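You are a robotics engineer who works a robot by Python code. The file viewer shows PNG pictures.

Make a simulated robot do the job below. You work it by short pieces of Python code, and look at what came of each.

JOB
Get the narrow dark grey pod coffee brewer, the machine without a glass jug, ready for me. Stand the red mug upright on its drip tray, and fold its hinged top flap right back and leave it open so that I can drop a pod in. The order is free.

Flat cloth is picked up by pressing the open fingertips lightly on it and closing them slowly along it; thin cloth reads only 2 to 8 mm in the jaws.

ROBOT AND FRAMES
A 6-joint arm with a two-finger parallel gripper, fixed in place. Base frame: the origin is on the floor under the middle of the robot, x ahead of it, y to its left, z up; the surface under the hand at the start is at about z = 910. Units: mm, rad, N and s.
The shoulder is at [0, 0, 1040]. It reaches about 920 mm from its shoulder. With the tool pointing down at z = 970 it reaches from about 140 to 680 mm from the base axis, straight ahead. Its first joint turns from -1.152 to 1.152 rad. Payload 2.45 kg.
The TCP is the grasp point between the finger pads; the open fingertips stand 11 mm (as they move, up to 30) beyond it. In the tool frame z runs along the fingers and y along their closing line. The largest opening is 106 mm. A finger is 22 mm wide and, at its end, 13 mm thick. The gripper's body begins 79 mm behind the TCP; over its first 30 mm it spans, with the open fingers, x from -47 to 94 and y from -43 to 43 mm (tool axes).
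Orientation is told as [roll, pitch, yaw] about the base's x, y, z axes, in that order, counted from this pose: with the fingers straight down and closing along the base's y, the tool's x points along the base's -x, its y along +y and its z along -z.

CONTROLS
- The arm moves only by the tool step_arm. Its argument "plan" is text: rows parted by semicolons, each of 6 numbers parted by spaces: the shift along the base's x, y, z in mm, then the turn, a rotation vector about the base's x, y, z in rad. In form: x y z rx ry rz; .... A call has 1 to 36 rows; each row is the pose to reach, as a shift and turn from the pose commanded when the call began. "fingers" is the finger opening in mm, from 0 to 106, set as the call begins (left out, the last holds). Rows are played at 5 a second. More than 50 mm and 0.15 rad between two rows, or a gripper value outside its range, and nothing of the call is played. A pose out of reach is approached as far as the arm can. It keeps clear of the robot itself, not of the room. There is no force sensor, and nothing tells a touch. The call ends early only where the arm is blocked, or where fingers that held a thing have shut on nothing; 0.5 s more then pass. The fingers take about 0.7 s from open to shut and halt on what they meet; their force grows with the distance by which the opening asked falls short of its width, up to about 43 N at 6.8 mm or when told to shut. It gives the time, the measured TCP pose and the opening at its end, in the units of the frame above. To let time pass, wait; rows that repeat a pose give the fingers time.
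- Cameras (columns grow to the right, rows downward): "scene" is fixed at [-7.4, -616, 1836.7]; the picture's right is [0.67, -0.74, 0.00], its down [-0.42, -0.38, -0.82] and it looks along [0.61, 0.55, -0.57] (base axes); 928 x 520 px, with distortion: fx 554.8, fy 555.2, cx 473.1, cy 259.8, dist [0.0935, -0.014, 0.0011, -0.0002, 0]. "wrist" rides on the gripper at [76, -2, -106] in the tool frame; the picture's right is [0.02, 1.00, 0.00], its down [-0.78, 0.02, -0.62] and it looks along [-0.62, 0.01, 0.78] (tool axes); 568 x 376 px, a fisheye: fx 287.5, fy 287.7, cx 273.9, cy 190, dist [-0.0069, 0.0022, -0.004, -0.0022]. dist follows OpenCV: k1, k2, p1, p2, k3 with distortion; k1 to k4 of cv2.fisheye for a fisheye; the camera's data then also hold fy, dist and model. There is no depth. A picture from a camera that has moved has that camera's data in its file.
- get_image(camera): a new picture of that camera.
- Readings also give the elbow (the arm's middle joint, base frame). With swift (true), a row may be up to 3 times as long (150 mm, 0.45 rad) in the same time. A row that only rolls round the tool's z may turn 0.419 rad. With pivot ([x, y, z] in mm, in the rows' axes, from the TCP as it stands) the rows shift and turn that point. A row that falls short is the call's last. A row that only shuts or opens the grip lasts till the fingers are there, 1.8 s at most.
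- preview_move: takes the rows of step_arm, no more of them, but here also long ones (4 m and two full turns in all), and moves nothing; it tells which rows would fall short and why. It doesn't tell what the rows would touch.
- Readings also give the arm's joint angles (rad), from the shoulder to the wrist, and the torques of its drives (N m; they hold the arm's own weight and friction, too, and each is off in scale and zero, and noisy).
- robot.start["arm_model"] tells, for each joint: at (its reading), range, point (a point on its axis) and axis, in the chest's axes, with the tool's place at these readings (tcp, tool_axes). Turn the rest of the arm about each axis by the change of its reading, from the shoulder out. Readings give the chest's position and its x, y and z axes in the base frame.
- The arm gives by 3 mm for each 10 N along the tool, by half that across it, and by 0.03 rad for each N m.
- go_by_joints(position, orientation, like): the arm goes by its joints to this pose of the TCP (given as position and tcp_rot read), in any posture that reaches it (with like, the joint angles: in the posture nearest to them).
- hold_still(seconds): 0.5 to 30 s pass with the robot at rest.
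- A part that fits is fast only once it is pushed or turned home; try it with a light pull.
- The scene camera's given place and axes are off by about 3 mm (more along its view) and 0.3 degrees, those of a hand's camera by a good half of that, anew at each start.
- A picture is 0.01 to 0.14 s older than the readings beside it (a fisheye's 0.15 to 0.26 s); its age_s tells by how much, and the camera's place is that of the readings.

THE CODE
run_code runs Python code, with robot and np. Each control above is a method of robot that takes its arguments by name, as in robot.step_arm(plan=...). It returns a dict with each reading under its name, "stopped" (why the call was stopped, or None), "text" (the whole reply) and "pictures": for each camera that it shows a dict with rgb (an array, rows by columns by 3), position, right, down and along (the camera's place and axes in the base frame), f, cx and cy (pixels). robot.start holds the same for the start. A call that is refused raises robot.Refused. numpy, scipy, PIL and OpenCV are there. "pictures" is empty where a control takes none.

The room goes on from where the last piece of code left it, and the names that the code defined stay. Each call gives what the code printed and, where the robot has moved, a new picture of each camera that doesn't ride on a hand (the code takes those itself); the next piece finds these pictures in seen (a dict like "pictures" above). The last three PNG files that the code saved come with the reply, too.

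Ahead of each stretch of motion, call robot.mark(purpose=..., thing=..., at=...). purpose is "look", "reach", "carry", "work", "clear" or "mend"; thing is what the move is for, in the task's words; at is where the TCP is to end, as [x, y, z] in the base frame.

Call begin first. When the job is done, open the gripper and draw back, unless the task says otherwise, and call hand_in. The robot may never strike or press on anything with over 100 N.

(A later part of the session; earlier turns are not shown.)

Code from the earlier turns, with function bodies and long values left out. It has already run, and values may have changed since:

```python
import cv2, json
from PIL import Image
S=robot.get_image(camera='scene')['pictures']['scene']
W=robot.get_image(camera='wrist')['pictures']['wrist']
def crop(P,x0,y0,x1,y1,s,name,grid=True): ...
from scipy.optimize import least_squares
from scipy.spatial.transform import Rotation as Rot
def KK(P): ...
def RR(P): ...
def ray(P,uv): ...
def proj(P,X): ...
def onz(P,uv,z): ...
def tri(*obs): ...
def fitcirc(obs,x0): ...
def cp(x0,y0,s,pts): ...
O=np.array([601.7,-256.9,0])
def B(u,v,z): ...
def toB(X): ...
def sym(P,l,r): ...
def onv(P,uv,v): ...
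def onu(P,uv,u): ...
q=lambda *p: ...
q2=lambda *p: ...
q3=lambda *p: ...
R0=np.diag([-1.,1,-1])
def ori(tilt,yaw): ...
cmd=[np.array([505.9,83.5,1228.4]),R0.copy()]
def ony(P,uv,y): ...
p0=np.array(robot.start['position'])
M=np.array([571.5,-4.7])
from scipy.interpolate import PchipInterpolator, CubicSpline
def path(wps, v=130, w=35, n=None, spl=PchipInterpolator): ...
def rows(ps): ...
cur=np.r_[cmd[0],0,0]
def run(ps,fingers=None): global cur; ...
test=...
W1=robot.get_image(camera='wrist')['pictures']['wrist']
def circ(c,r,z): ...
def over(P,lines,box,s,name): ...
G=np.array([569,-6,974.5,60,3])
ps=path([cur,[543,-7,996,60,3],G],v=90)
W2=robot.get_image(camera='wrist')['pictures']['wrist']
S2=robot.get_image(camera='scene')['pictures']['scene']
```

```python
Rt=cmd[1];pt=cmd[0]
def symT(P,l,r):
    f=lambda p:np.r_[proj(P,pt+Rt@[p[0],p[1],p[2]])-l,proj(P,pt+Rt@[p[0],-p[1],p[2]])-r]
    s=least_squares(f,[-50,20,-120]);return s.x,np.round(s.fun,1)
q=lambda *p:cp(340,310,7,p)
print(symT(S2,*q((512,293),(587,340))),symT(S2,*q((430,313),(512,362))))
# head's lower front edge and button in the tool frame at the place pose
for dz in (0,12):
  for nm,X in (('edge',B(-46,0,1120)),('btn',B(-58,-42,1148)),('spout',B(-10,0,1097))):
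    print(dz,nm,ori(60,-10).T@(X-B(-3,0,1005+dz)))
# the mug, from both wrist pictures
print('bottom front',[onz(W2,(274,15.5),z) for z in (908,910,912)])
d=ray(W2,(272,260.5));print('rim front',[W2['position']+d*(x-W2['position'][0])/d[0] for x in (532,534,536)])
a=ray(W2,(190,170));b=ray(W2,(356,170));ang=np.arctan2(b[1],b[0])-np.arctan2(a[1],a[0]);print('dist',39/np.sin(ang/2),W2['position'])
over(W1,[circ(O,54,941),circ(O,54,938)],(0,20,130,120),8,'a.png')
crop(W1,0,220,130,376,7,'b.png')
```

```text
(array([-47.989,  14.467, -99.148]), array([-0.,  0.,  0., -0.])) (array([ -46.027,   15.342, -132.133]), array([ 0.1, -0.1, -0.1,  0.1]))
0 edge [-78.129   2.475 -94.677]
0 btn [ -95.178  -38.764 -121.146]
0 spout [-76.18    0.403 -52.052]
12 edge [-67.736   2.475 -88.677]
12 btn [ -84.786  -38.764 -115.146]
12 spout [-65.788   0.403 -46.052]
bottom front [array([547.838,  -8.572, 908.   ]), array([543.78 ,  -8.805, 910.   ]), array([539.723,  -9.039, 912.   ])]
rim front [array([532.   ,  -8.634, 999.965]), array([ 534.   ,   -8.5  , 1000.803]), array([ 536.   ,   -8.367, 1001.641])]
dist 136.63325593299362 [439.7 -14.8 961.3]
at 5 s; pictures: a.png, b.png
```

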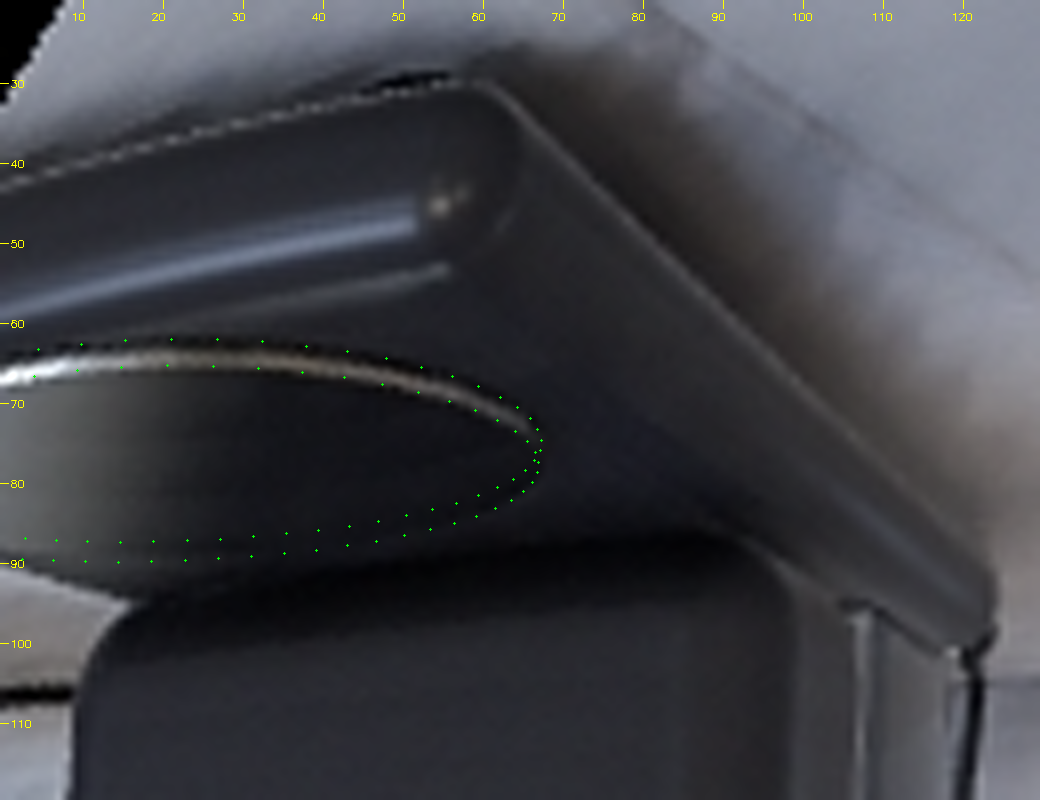

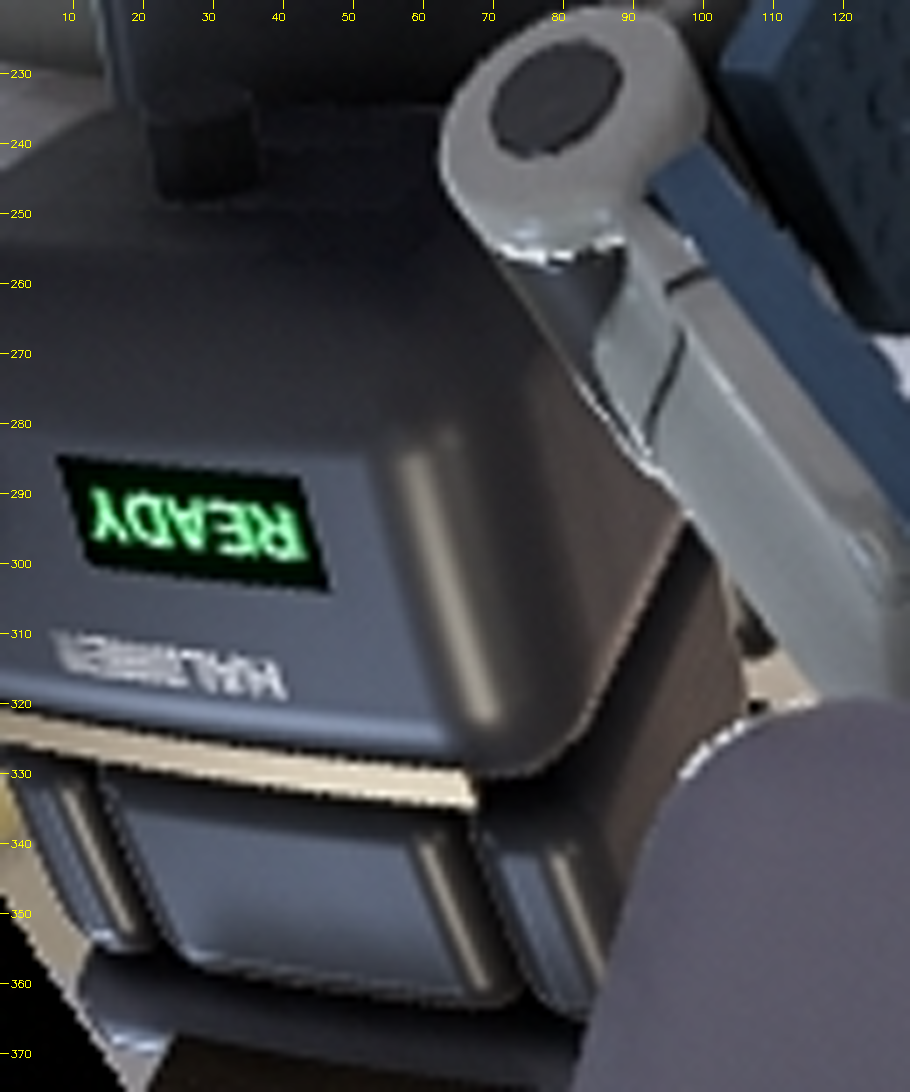

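```python
PL=np.r_[B(-5.5,0,1004),60,-10]
robot.mark(purpose='carry',thing='red mug',at=PL[:3].tolist())
ps=path([cur,[568,-10,1003,60,3],[*B(-82,195,1020),60,1],[*B(-45,60,1020),60,-7],[*B(-5.5,0,1016),60,-10]],v=130)
print(len(ps),np.abs(np.diff(ps,axis=0)).max(0)); print(robot.preview_move(plan=rows(ps))['text'])
r=run(ps)
W3=robot.get_image(camera='wrist')['pictures']['wrist']
S3=robot.get_image(camera='scene')['pictures']['scene']
over(W3,[circ(O,54,940)],(0,0,568,376),2,'a.png')
over(S3,[circ(O,39,952),circ(O,39,1045)],(450,340,620,500),6,'b.png')
```

```text
16 [ 6.976 24.2   14.149  0.     1.436]
every row is in reach
time: 8.9
position: [595.0, -256.9, 1016.7]
tcp_rot: [-0.008, -1.051, -0.164]
grip_width: 77.9
joint angles: [0.504, 0.475, 0.0, 2.285, 0.515, 0.611, -0.609]
joint torques: [-0.28, -14.17, 2.61, -8.34, 0.66, -1.83, -0.32]
elbow: [124.8, -70.9, 1316.8]
joints allow a turn about the tool's z of: [3.491, -2.443]
chest position: [-0.4, 0.8, 1038.9]
chest axes: [[1.0, 0.0, 0.0], [0.0, 1.0, 0.0], [0.0, 0.0, 1.0]]
stopped None cmd [ 596.348 -255.635 1016.      60.     -10.   ]
at 9 s; pictures: scene, a.png, b.png
```

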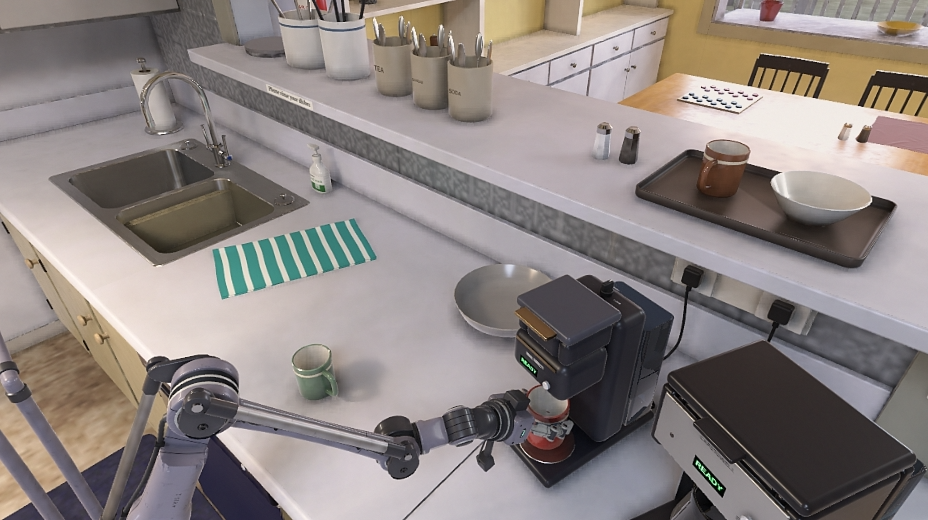

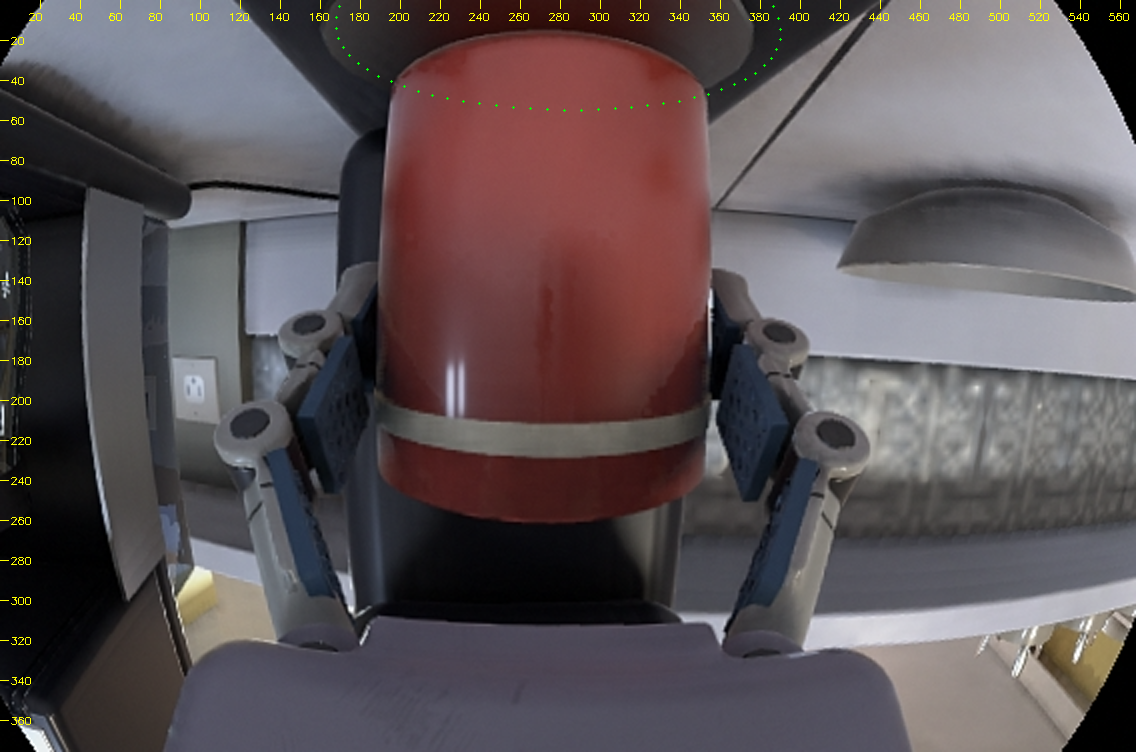

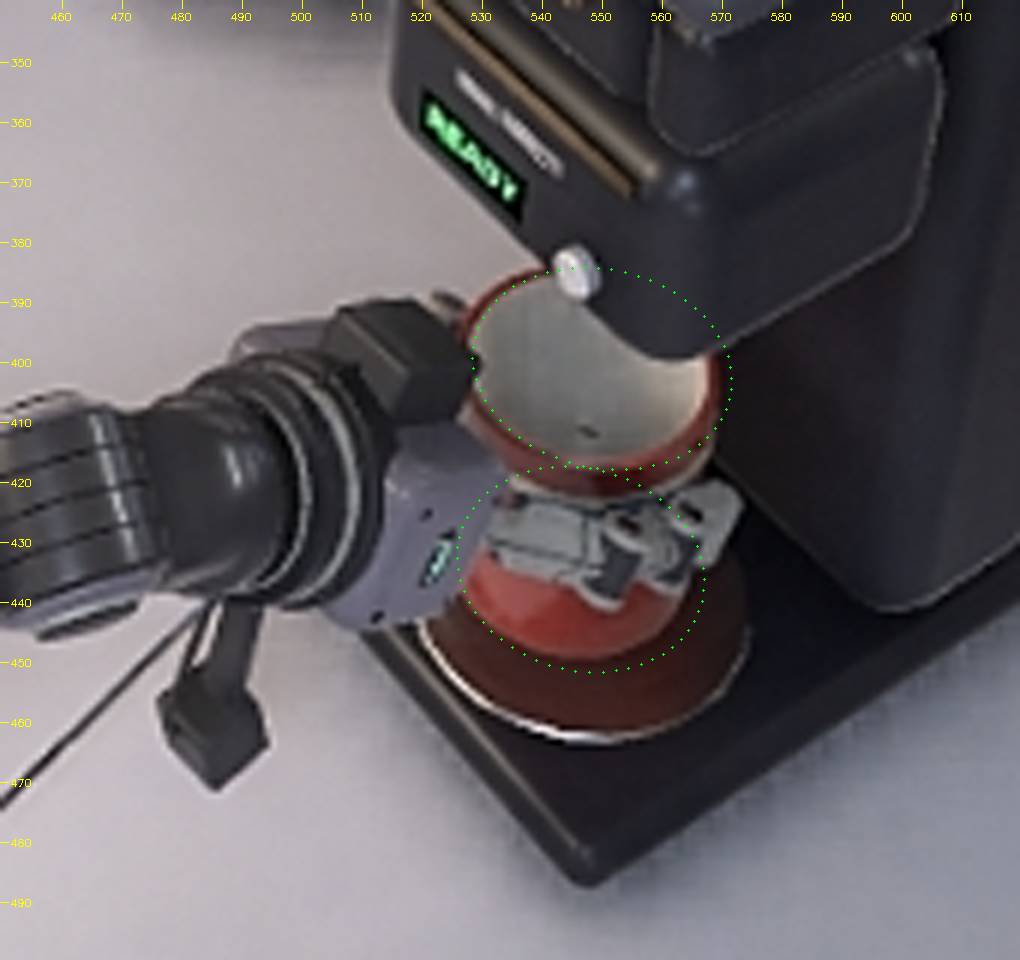

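```python
crop(W3,150,0,270,70,9,'a.png');crop(W3,330,0,450,110,9,'b.png')
def seam(P,a,b,n=12,w=4):
    g=cv2.cvtColor(P['rgb'],cv2.COLOR_RGB2GRAY).astype(np.float32)
    a=np.array(a,float);b=np.array(b,float);t=(b-a)/np.linalg.norm(b-a);nn=np.array([-t[1],t[0]]);out=[]
    from scipy.ndimage import map_coordinates
    for s in np.linspace(0,1,n):
        c=a+s*(b-a);o=np.arange(-w,w,.1)
        pr=sum(map_coordinates(g,(c+k*t+o[:,None]*nn)[:,::-1].T,order=3) for k in (-1,0,1))
        out.append(c+o[np.argmin(pr)]*nn)
    return out
sm={'S':(S,seam(S,(410,513),(535,390))),'W':(W,seam(W,(115,10),(136,135),w=6)),'W1':(W1,seam(W1,(105,25),(186,96))),'W3':(W3,seam(W3,(431,14),(364,97)))}
for z in (908,910,912,914):
    print(z,{k:np.round(np.polyval(np.polyfit(*np.array([onz(P,p,z)[:2] for p in pts]).T,1),[600,700]),1).tolist() for k,(P,pts) in sm.items()})
```

```text
908 {'S': [-156.9, -156.7], 'W': [-164.8, -167.0], 'W1': [-156.9, -160.5], 'W3': [-161.7, -161.9]}
910 {'S': [-157.8, -157.7], 'W': [-163.6, -165.9], 'W1': [-154.5, -158.1], 'W3': [-163.3, -163.4]}
912 {'S': [-158.8, -158.7], 'W': [-162.5, -164.7], 'W1': [-152.0, -155.6], 'W3': [-164.8, -165.0]}
914 {'S': [-159.8, -159.7], 'W': [-161.4, -163.6], 'W1': [-149.6, -153.2], 'W3': [-166.4, -166.5]}
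at 9 s; pictures: a.png, b.png
```

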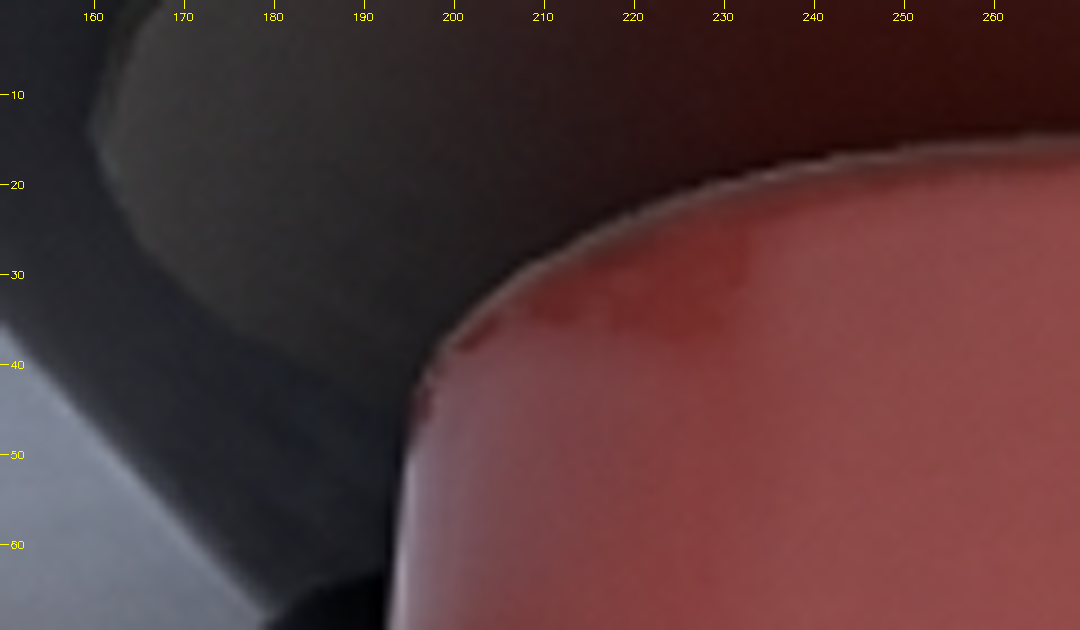

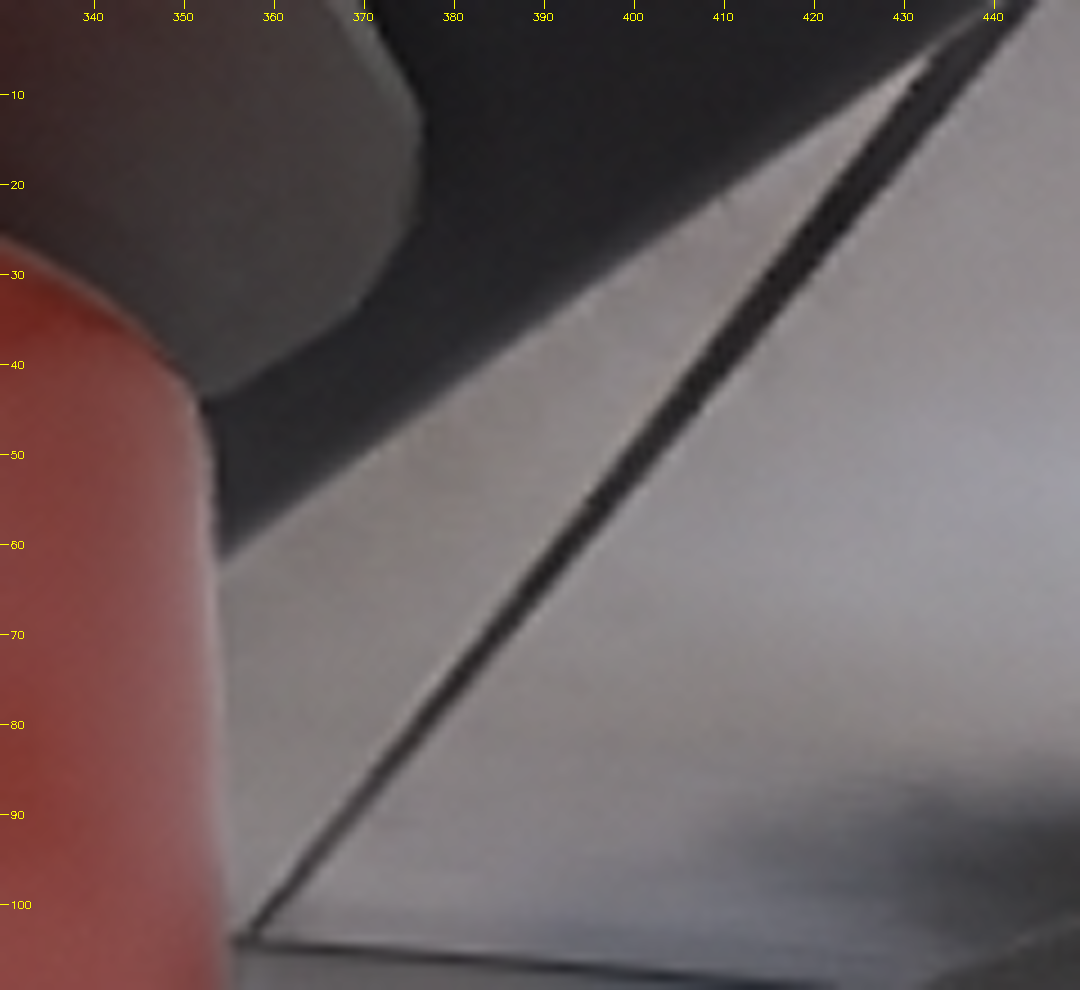

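```python
PL=np.r_[B(-3.5,-3,1003),60,-10]
robot.mark(purpose='carry',thing='red mug',at=PL[:3].tolist())
ps=path([cur,[*B(-3.7,-2.8,1009),60,-10],PL],n=4)
r=run(ps)
W4=robot.get_image(camera='wrist')['pictures']['wrist']
S4=robot.get_image(camera='scene')['pictures']['scene']
over(W4,[],(0,0,568,376),2,'a.png')
over(S4,[circ(O,36,941)],(450,340,620,500),6,'b.png')
```

```text
time: 10.0
position: [598.0, -258.3, 1003.1]
tcp_rot: [-0.008, -1.051, -0.164]
grip_width: 77.9
joint angles: [0.506, 0.51, 0.0, 2.323, 0.517, 0.611, -0.613]
joint torques: [0.13, -13.72, 2.2, -8.02, 0.66, -1.78, -0.3]
elbow: [131.2, -71.5, 1311.5]
joints allow a turn about the tool's z of: [3.491, -2.269]
chest position: [-0.4, 0.8, 1038.9]
chest axes: [[1.0, 0.0, -0.0001], [0.0, 1.0, 0.0], [0.0001, 0.0, 1.0]]
stopped None cmd [ 597.604 -259.014 1003.      60.     -10.   ]
at 10 s; pictures: scene, a.png, b.png
```

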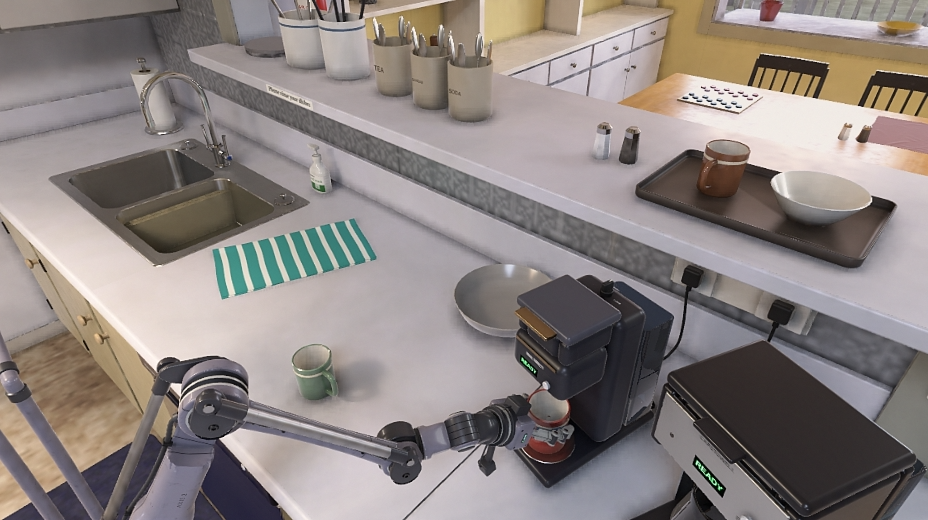

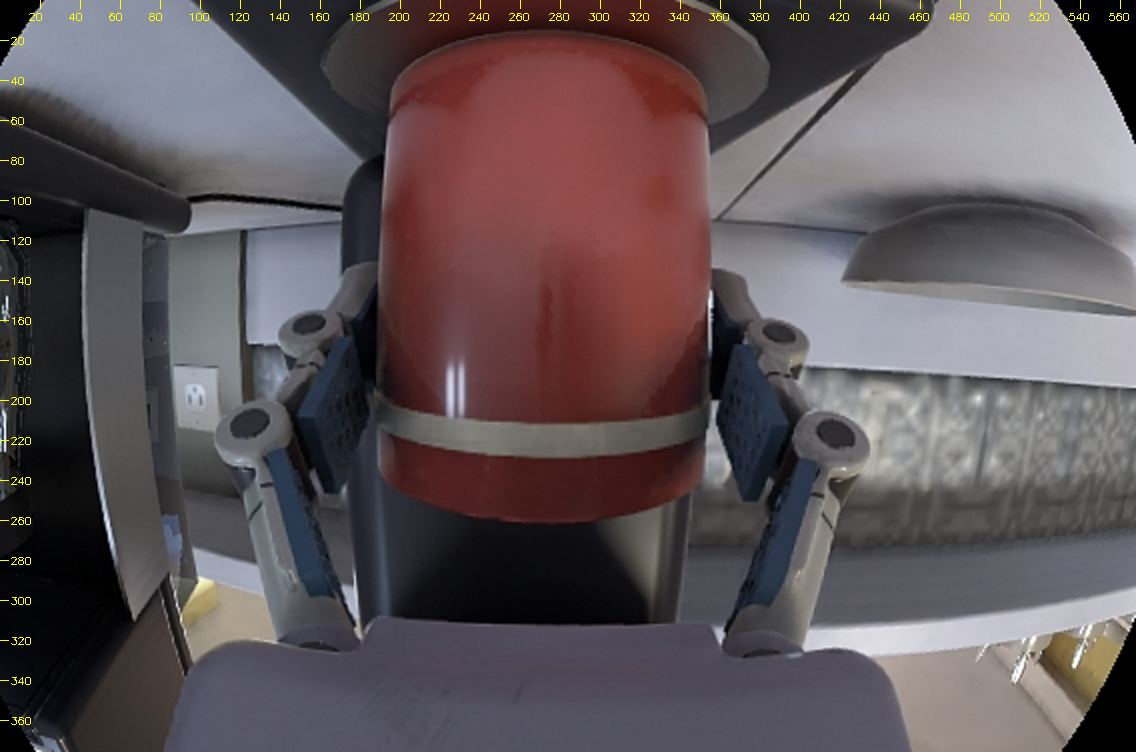

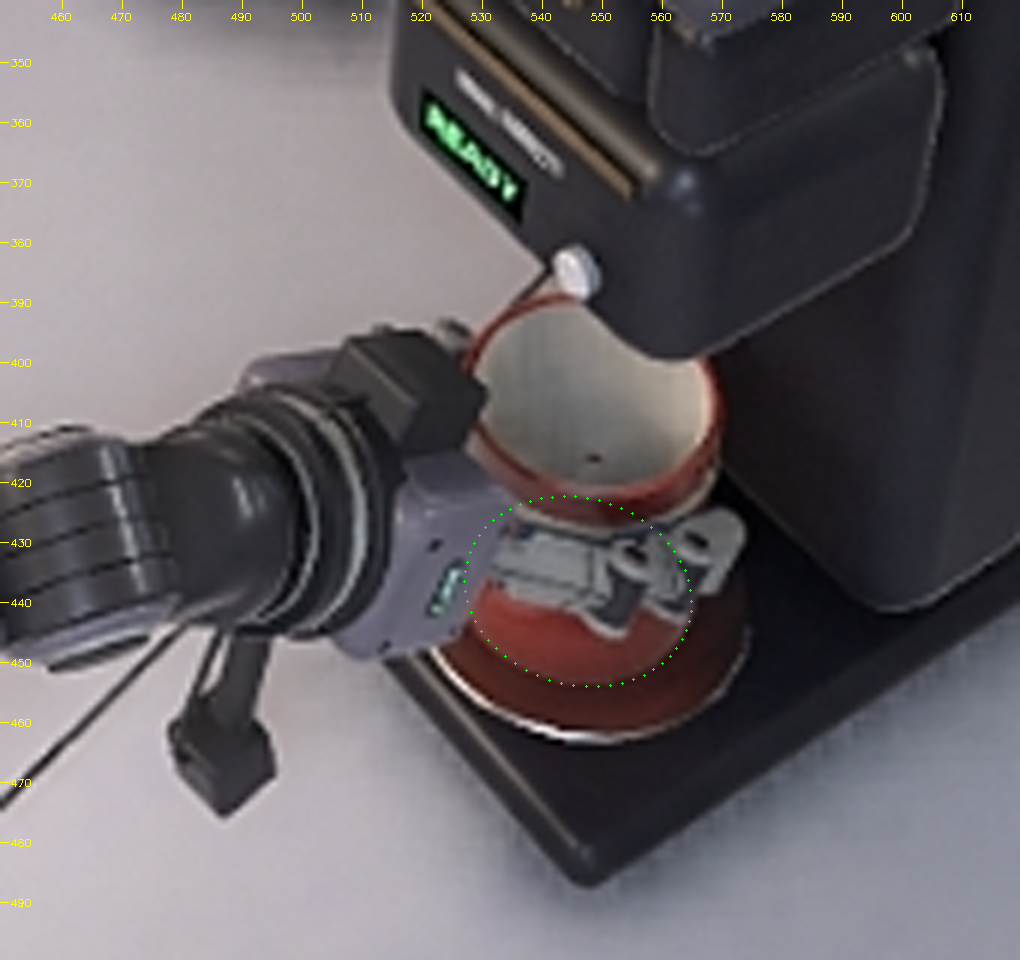

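```python
PL[2]=1000.5
robot.mark(purpose='carry',thing='red mug',at=PL[:3].tolist())
r=run(np.array([PL]))
W4=robot.get_image(camera='wrist')['pictures']['wrist']
over(W4,[],(0,0,568,376),2,'a.png')
```

```text
time: 10.5
position: [598.3, -259.9, 1001.2]
tcp_rot: [-0.008, -1.051, -0.164]
grip_width: 77.9
joint angles: [0.506, 0.515, 0.0, 2.328, 0.517, 0.611, -0.613]
joint torques: [-0.64, -13.86, 2.48, -7.57, 0.56, -1.98, -0.25]
elbow: [132.6, -76.8, 1313.1]
joints allow a turn about the tool's z of: [3.491, -2.269]
chest position: [-0.4, 0.8, 1038.9]
chest axes: [[1.0, 0.0, 0.0], [0.0, 1.0, 0.0], [0.0, 0.0, 1.0]]
stopped None cmd [ 597.604 -259.014 1000.5     60.     -10.   ]
at 11 s; pictures: scene, a.png
```

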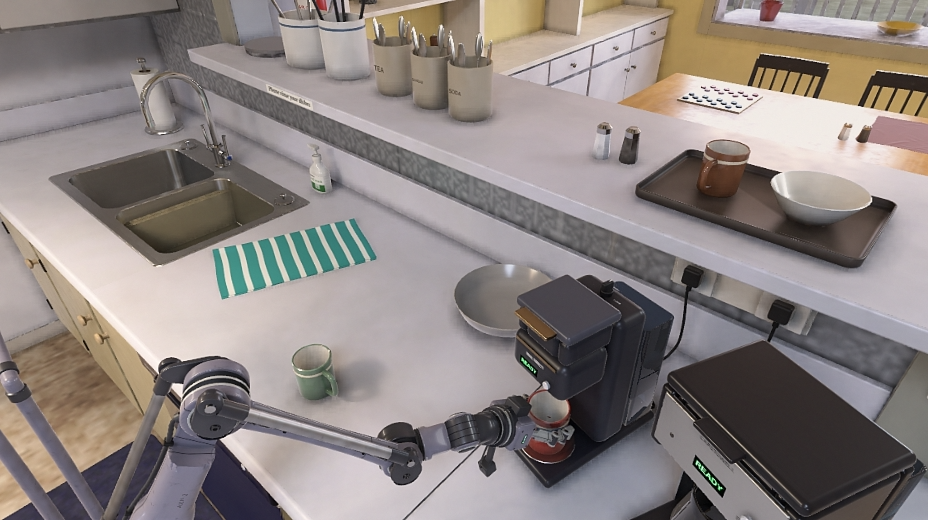

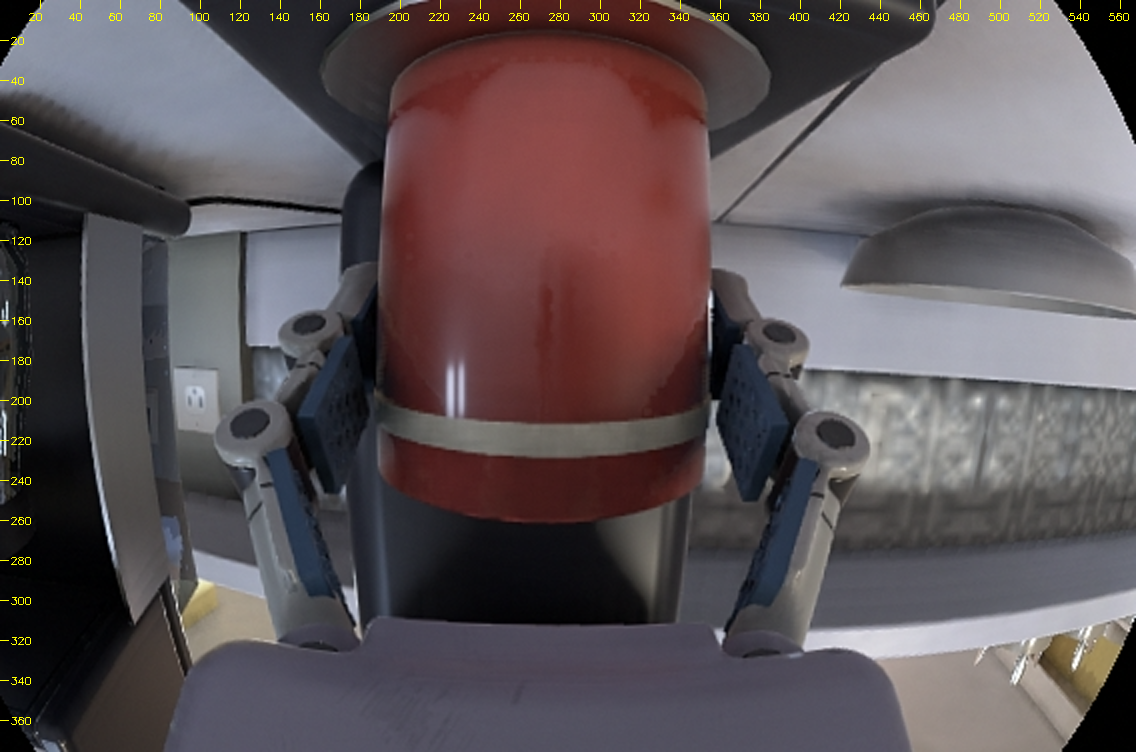

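```python
crop(W4,150,0,280,90,8,'a.png');crop(W4,280,0,410,90,8,'b.png')
d3=cp(150,0,9,[(92,135),(140,245),(240,330),(365,390)])+cp(330,0,9,[(425,130),(415,215),(360,305),(215,400),(375,50)])
d4=cp(0,0,2,[(321,66),(333,92),(360,113),(385,124),(333,42),(771,76),(762,98),(738,118),(712,130),(757,48)])
print(fitcirc([(W3,d3),(W4,d4)],[602,-257,937,54]))
for P,d in ((W3,d3),(W4,d4)):
  print(P['position'])
  for z in (932,934,936,938,940):
    X=np.array([onz(P,uv,z)[:2] for uv in d]);s=least_squares(lambda p:np.hypot(*(X-p[:2]).T)-p[2],[600,-257,54]);print(z,s.x)
T=np.array([robot.get_image(camera='wrist').get('joint torques',[0]*7) for i in range(6)]);print(T)
```

```text
(array([ 641.322, -268.883,  922.836,   67.957]), array([ 2.2,  1.2,  0.6,  0.3, -0.1, -1.1, -1.2, -0.6, -1.7, -0.5, -2.5, -1.4,  0.3, -0.2,  1.2, -0.4,  0.1,  2.2,  1.5]))
[ 467.3 -236.  1003.6]
932 [ 621.051 -265.753   60.271]
934 [ 616.756 -264.922   58.588]
936 [ 612.461 -264.091   56.904]
938 [ 608.167 -263.26    55.221]
940 [ 603.872 -262.429   53.537]
[ 470.8 -238.3  987.6]
932 [ 617.422 -264.028   58.367]
934 [ 612.148 -263.102   56.267]
936 [ 606.874 -262.177   54.168]
938 [ 601.599 -261.251   52.068]
940 [ 596.325 -260.326   49.969]
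[[0 0 0 0 0 0 0]
 [0 0 0 0 0 0 0]
 [0 0 0 0 0 0 0]
 [0 0 0 0 0 0 0]
 [0 0 0 0 0 0 0]
 [0 0 0 0 0 0 0]]
at 11 s; pictures: a.png, b.png
```

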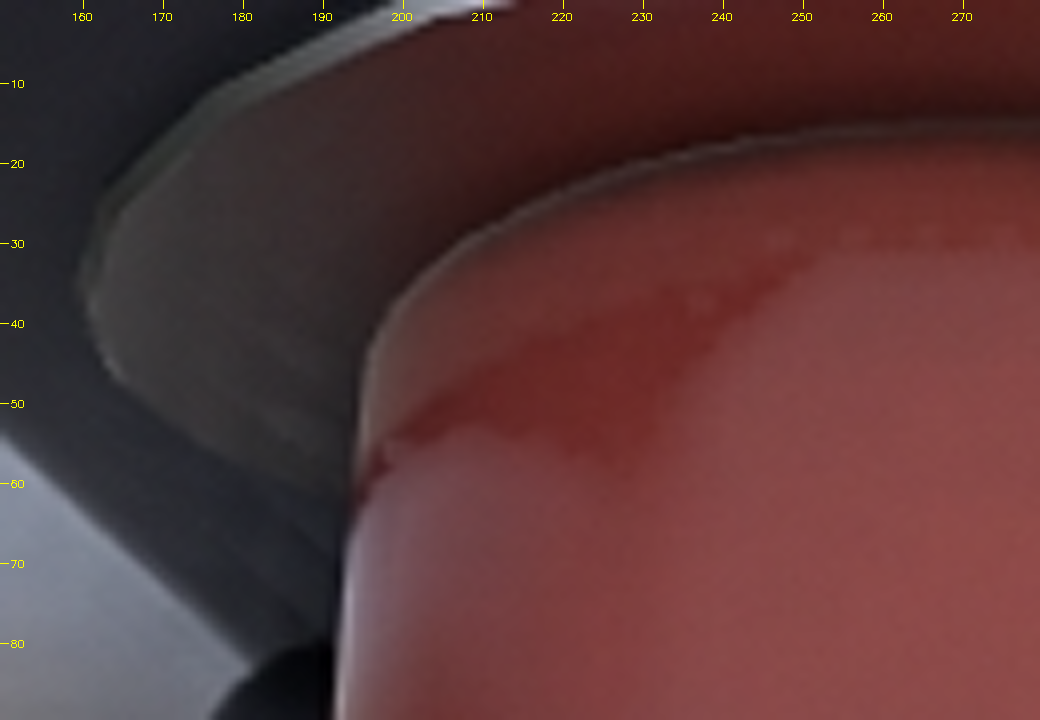

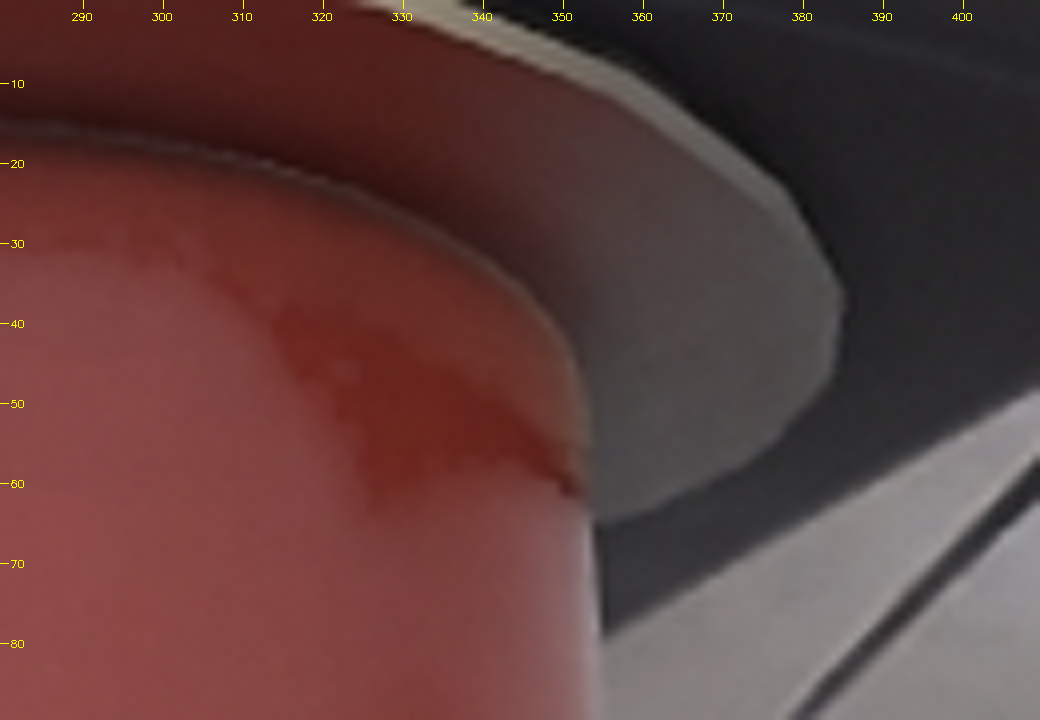

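```python
PL[2]=998.3
robot.mark(purpose='carry',thing='red mug',at=PL[:3].tolist())
r=run(np.array([PL]))
```

```text
time: 10.9
position: [597.3, -260.2, 1000.0]
tcp_rot: [0.0, -1.051, -0.172]
grip_width: 77.9
joint angles: [0.508, 0.518, 0.0, 2.332, 0.524, 0.611, -0.614]
joint torques: [-0.81, -13.17, 2.24, -6.34, 0.1, -0.62, -0.4]
elbow: [135.1, -75.3, 1308.4]
joints allow a turn about the tool's z of: [3.491, -2.269]
chest position: [-0.5, 0.8, 1038.9]
chest axes: [[1.0, 0.0, 0.0001], [0.0, 1.0, 0.0], [-0.0001, 0.0, 1.0]]
stopped None cmd [ 597.604 -259.014  998.3     60.     -10.   ]
at 11 s; pictures: scene
```

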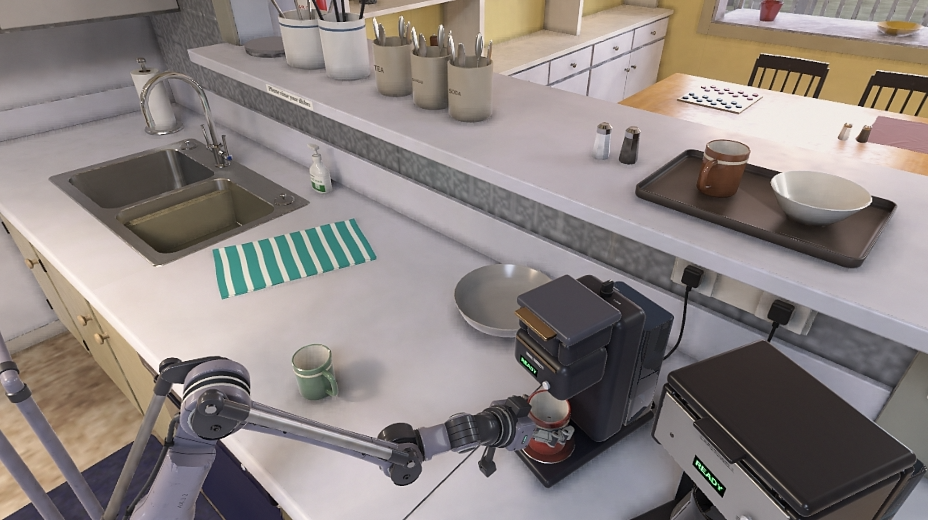

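```python
A=np.r_[B(-105,-6,1062),63,-11]
robot.mark(purpose='clear',thing='red mug',at=A[:3].tolist())
ps=path([cur,[*B(-55,-6,1016),60,-10],A],v=130)
ps=np.vstack([cur,cur,ps])
print(robot.preview_move(plan=rows(ps))['text'])
r=run(ps,106)
W5=robot.get_image(camera='wrist')['pictures']['wrist']
T0=np.r_[B(-112,-4,1236),76,-13.3]
robot.mark(purpose='reach',thing='top flap of the pod brewer',at=T0[:3].tolist())
ps=path([cur,[*B(-122,-5,1140),69,-12.3],T0],v=150)
print(robot.preview_move(plan=rows(ps))['text'])
r=run(ps,0)
W6=robot.get_image(camera='wrist')['pictures']['wrist']
S6=robot.get_image(camera='scene')['pictures']['scene']
def seg(a,b,n=20): return np.linspace(a,b,n)
tabL=[seg(B(-63.3,-39,1259.5),B(-63.3,39,1259.5)),seg(B(-46.7,-49.5,1188.6),B(-46.7,49.5,1188.6))]
over(W5,tabL,(0,0,568,376),2,'a.png')
over(W6,tabL,(0,0,568,376),2,'b.png')
over(S6,[cmd[0]+np.array([[-11,0,30],[11,0,30]])@cmd[1].T],(430,260,630,480),5,'c.png')
```

```text
every row is in reach
time: 13.7
position: [497.5, -236.4, 1062.3]
tcp_rot: [0.001, -1.098, -0.19]
grip_width: 106.0
joint angles: [0.588, 0.124, 0.0, 2.265, 0.648, 0.607, -0.744]
joint torques: [-0.68, -9.28, 1.99, -6.88, 0.43, -1.34, -0.3]
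elbow: [30.0, -19.9, 1348.8]
joints allow a turn about the tool's z of: [3.665, -2.269]
chest position: [-0.4, 0.8, 1038.9]
chest axes: [[1.0, 0.0, 0.0], [0.0, 1.0, 0.0], [0.0, 0.0, 1.0]]
stopped None cmd [ 498.136 -238.584 1062.      63.     -11.   ]
every row is in reach
time: 16.0
position: [492.7, -233.9, 1235.6]
tcp_rot: [0.007, -1.326, -0.236]
grip_width: 0.1
joint angles: [0.585, -0.152, 0.0, 1.773, 0.949, 0.429, -0.993]
joint torques: [-1.17, -7.86, 2.09, -8.88, 0.43, -1.09, -0.34]
elbow: [-35.9, 26.2, 1346.2]
joints allow a turn about the tool's z of: [4.014, -1.92]
chest position: [-0.4, 0.8, 1038.9]
chest axes: [[1.0, 0.0, 0.0], [0.0, 1.0, 0.0], [0.0, 0.0, 1.0]]
stopped None cmd [ 491.784 -235.027 1236.      76.     -13.3  ]
at 16 s; pictures: scene, a.png, b.png, c.png
```

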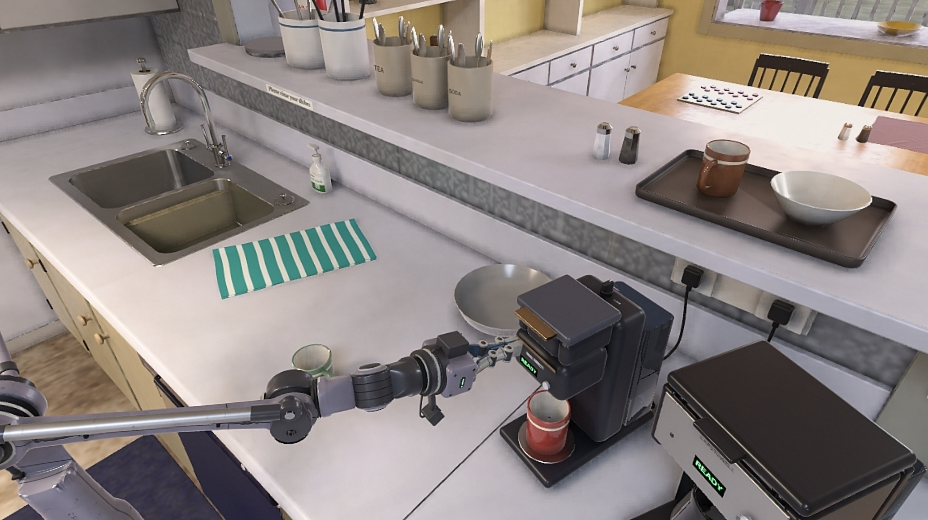

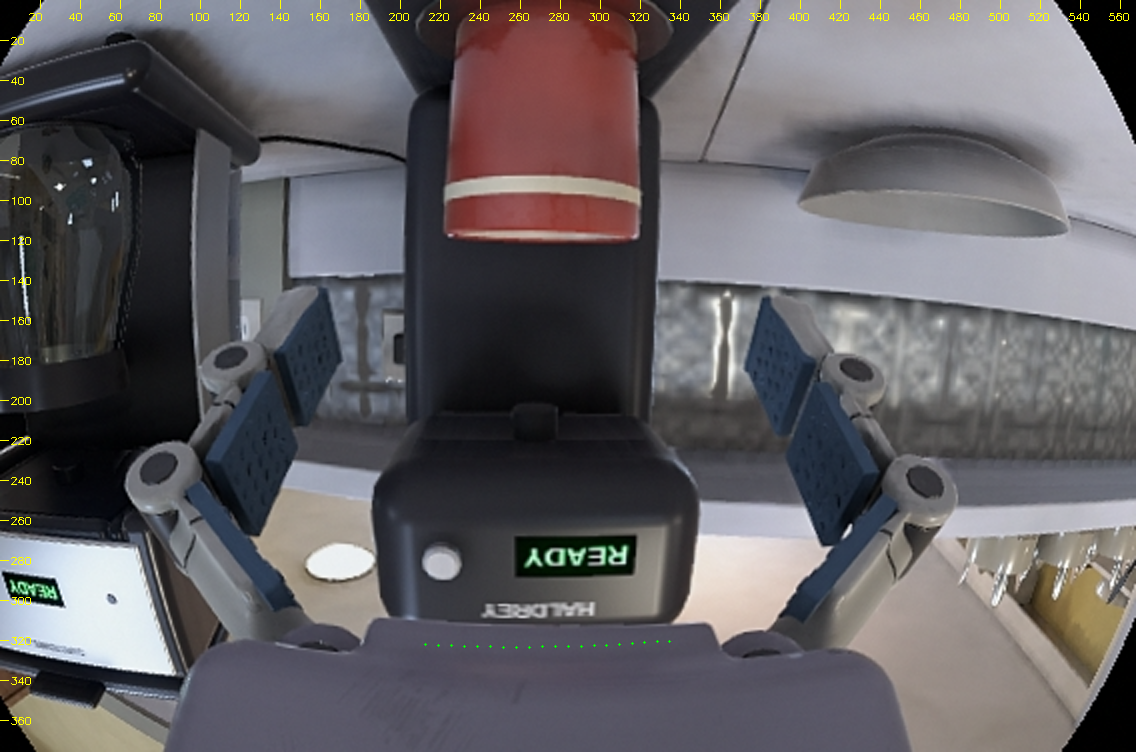

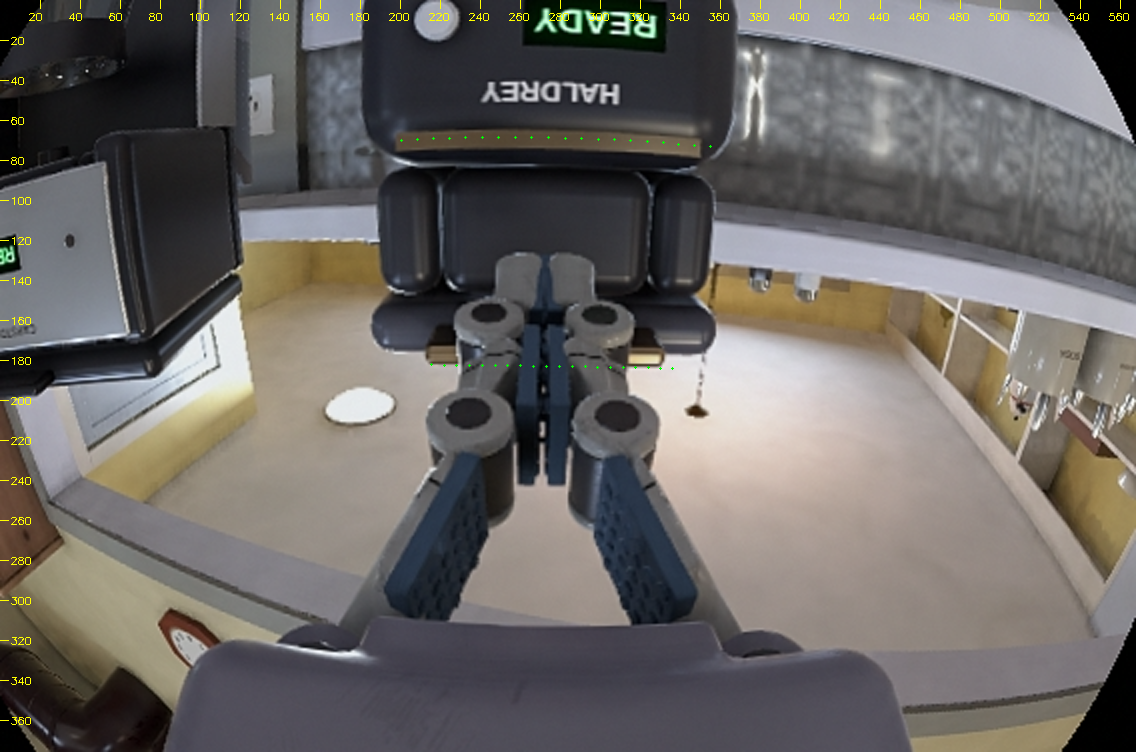

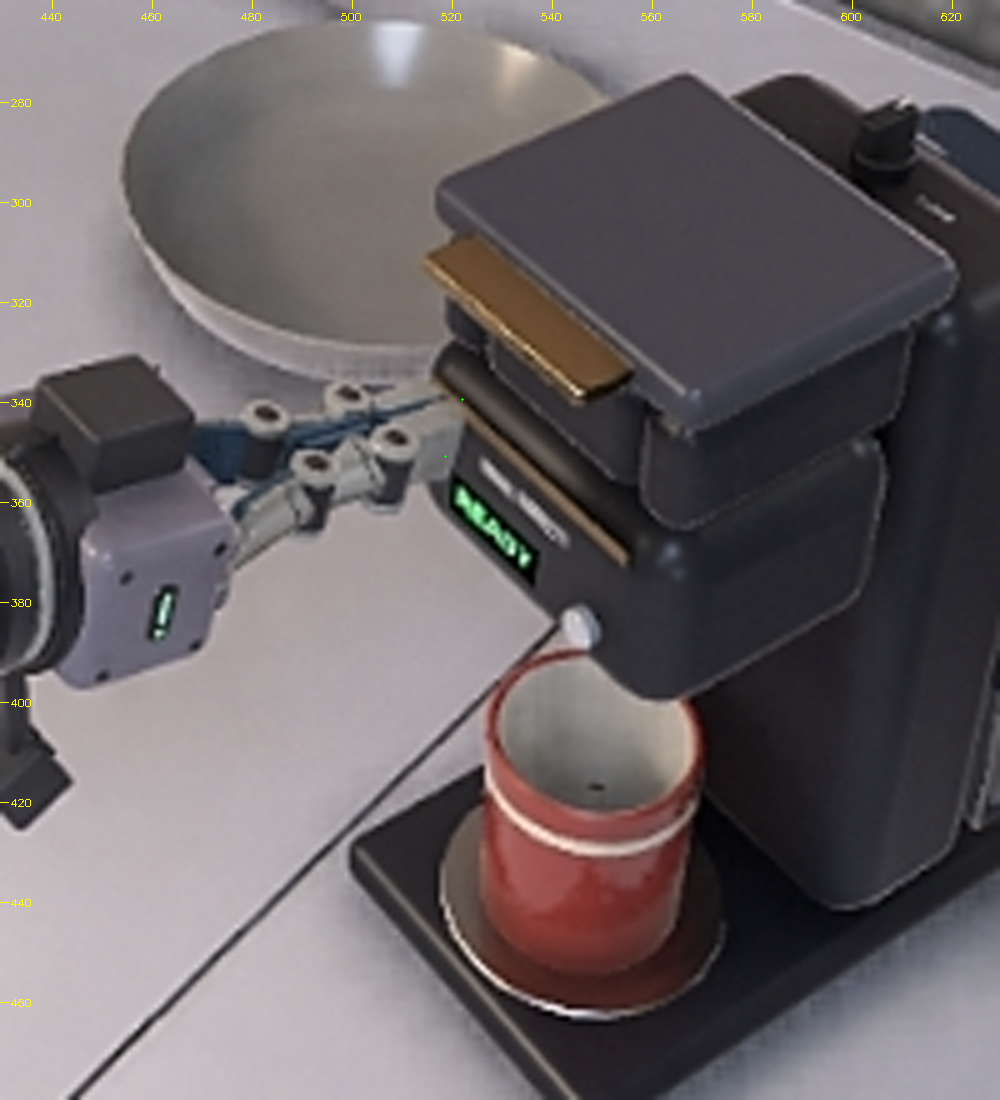

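```python
q=lambda *p:cp(505,265,10,p)
for nm,s,w in (('tab L',q((95,462))[0],(332,182)),('tab R',q((412,738))[0],(212.5,180.3)),('stripe L',(516,336),(350,73.5)),('stripe R',(555,371.5),(197.5,70.5))):
    X,e=tri((S6,s),(W6,w));print(nm,toB(X),e)
for nm,a,b in (('disp1',(257.3,168),None),('disp2',(257.5,187.5),(261.5,22.5)),('disp3',(317.5,186.5),(332.5,25.5)),('btn',(220.5,281.5),(217,9))):
    if b: X,e=tri((W5,a),(W6,b));print(nm,toB(X),e)
print('wall top',onu(W6,(230,146),-38),'wall bottom',onu(W6,(272,84),-38),'flap top',onu(W6,(200,176),-38))
print('front wall in scene',onv(S6,(540,347),0))
# raised bar behind
print('bar edge',[toB(onz(S6,p,1280)) for p in ((600,224),(700,264))])
crop(W6,170,110,290,200,9,'a.png');crop(W6,270,110,390,200,9,'b.png')
crop(W,0,260,70,330,12,'c.png')
```

```text
tab L [ -62.703   37.577 1259.441] [array([0.7, 0.5]), array([1.7, 1.1])]
tab R [ -63.494  -39.901 1258.972] [array([0.4, 0.7]), array([1.5, 1. ])]
stripe L [ -47.58    47.255 1189.827] [array([0.5, 0.5]), array([1.5, 1. ])]
stripe R [ -47.723  -50.621 1189.333] [array([0.1, 0.3]), array([0.7, 0.5])]
disp2 [ 182.71   -16.424 1122.5  ] [array([-1.8,  0.2]), array([ 1.9, -0.2])]
disp3 [ 189.392   79.531 1121.216] [array([1.3, 0. ]), array([-1.4, -0.1])]
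btn [ -47.652  -39.406 1148.975] [array([ 1.2, -0.1]), array([-1.4,  0.1])]
wall top [ -38.     -32.284 1242.644] wall bottom [ -38.      -3.467 1199.213] flap top [ -38.     -55.766 1265.556]
front wall in scene [ -36.169   -0.    1196.531]
bar edge [array([ 219.154,  130.816, 1280.   ]), array([ 261.669,  -61.76 , 1280.   ])]
at 16 s; pictures: a.png, b.png, c.png
```

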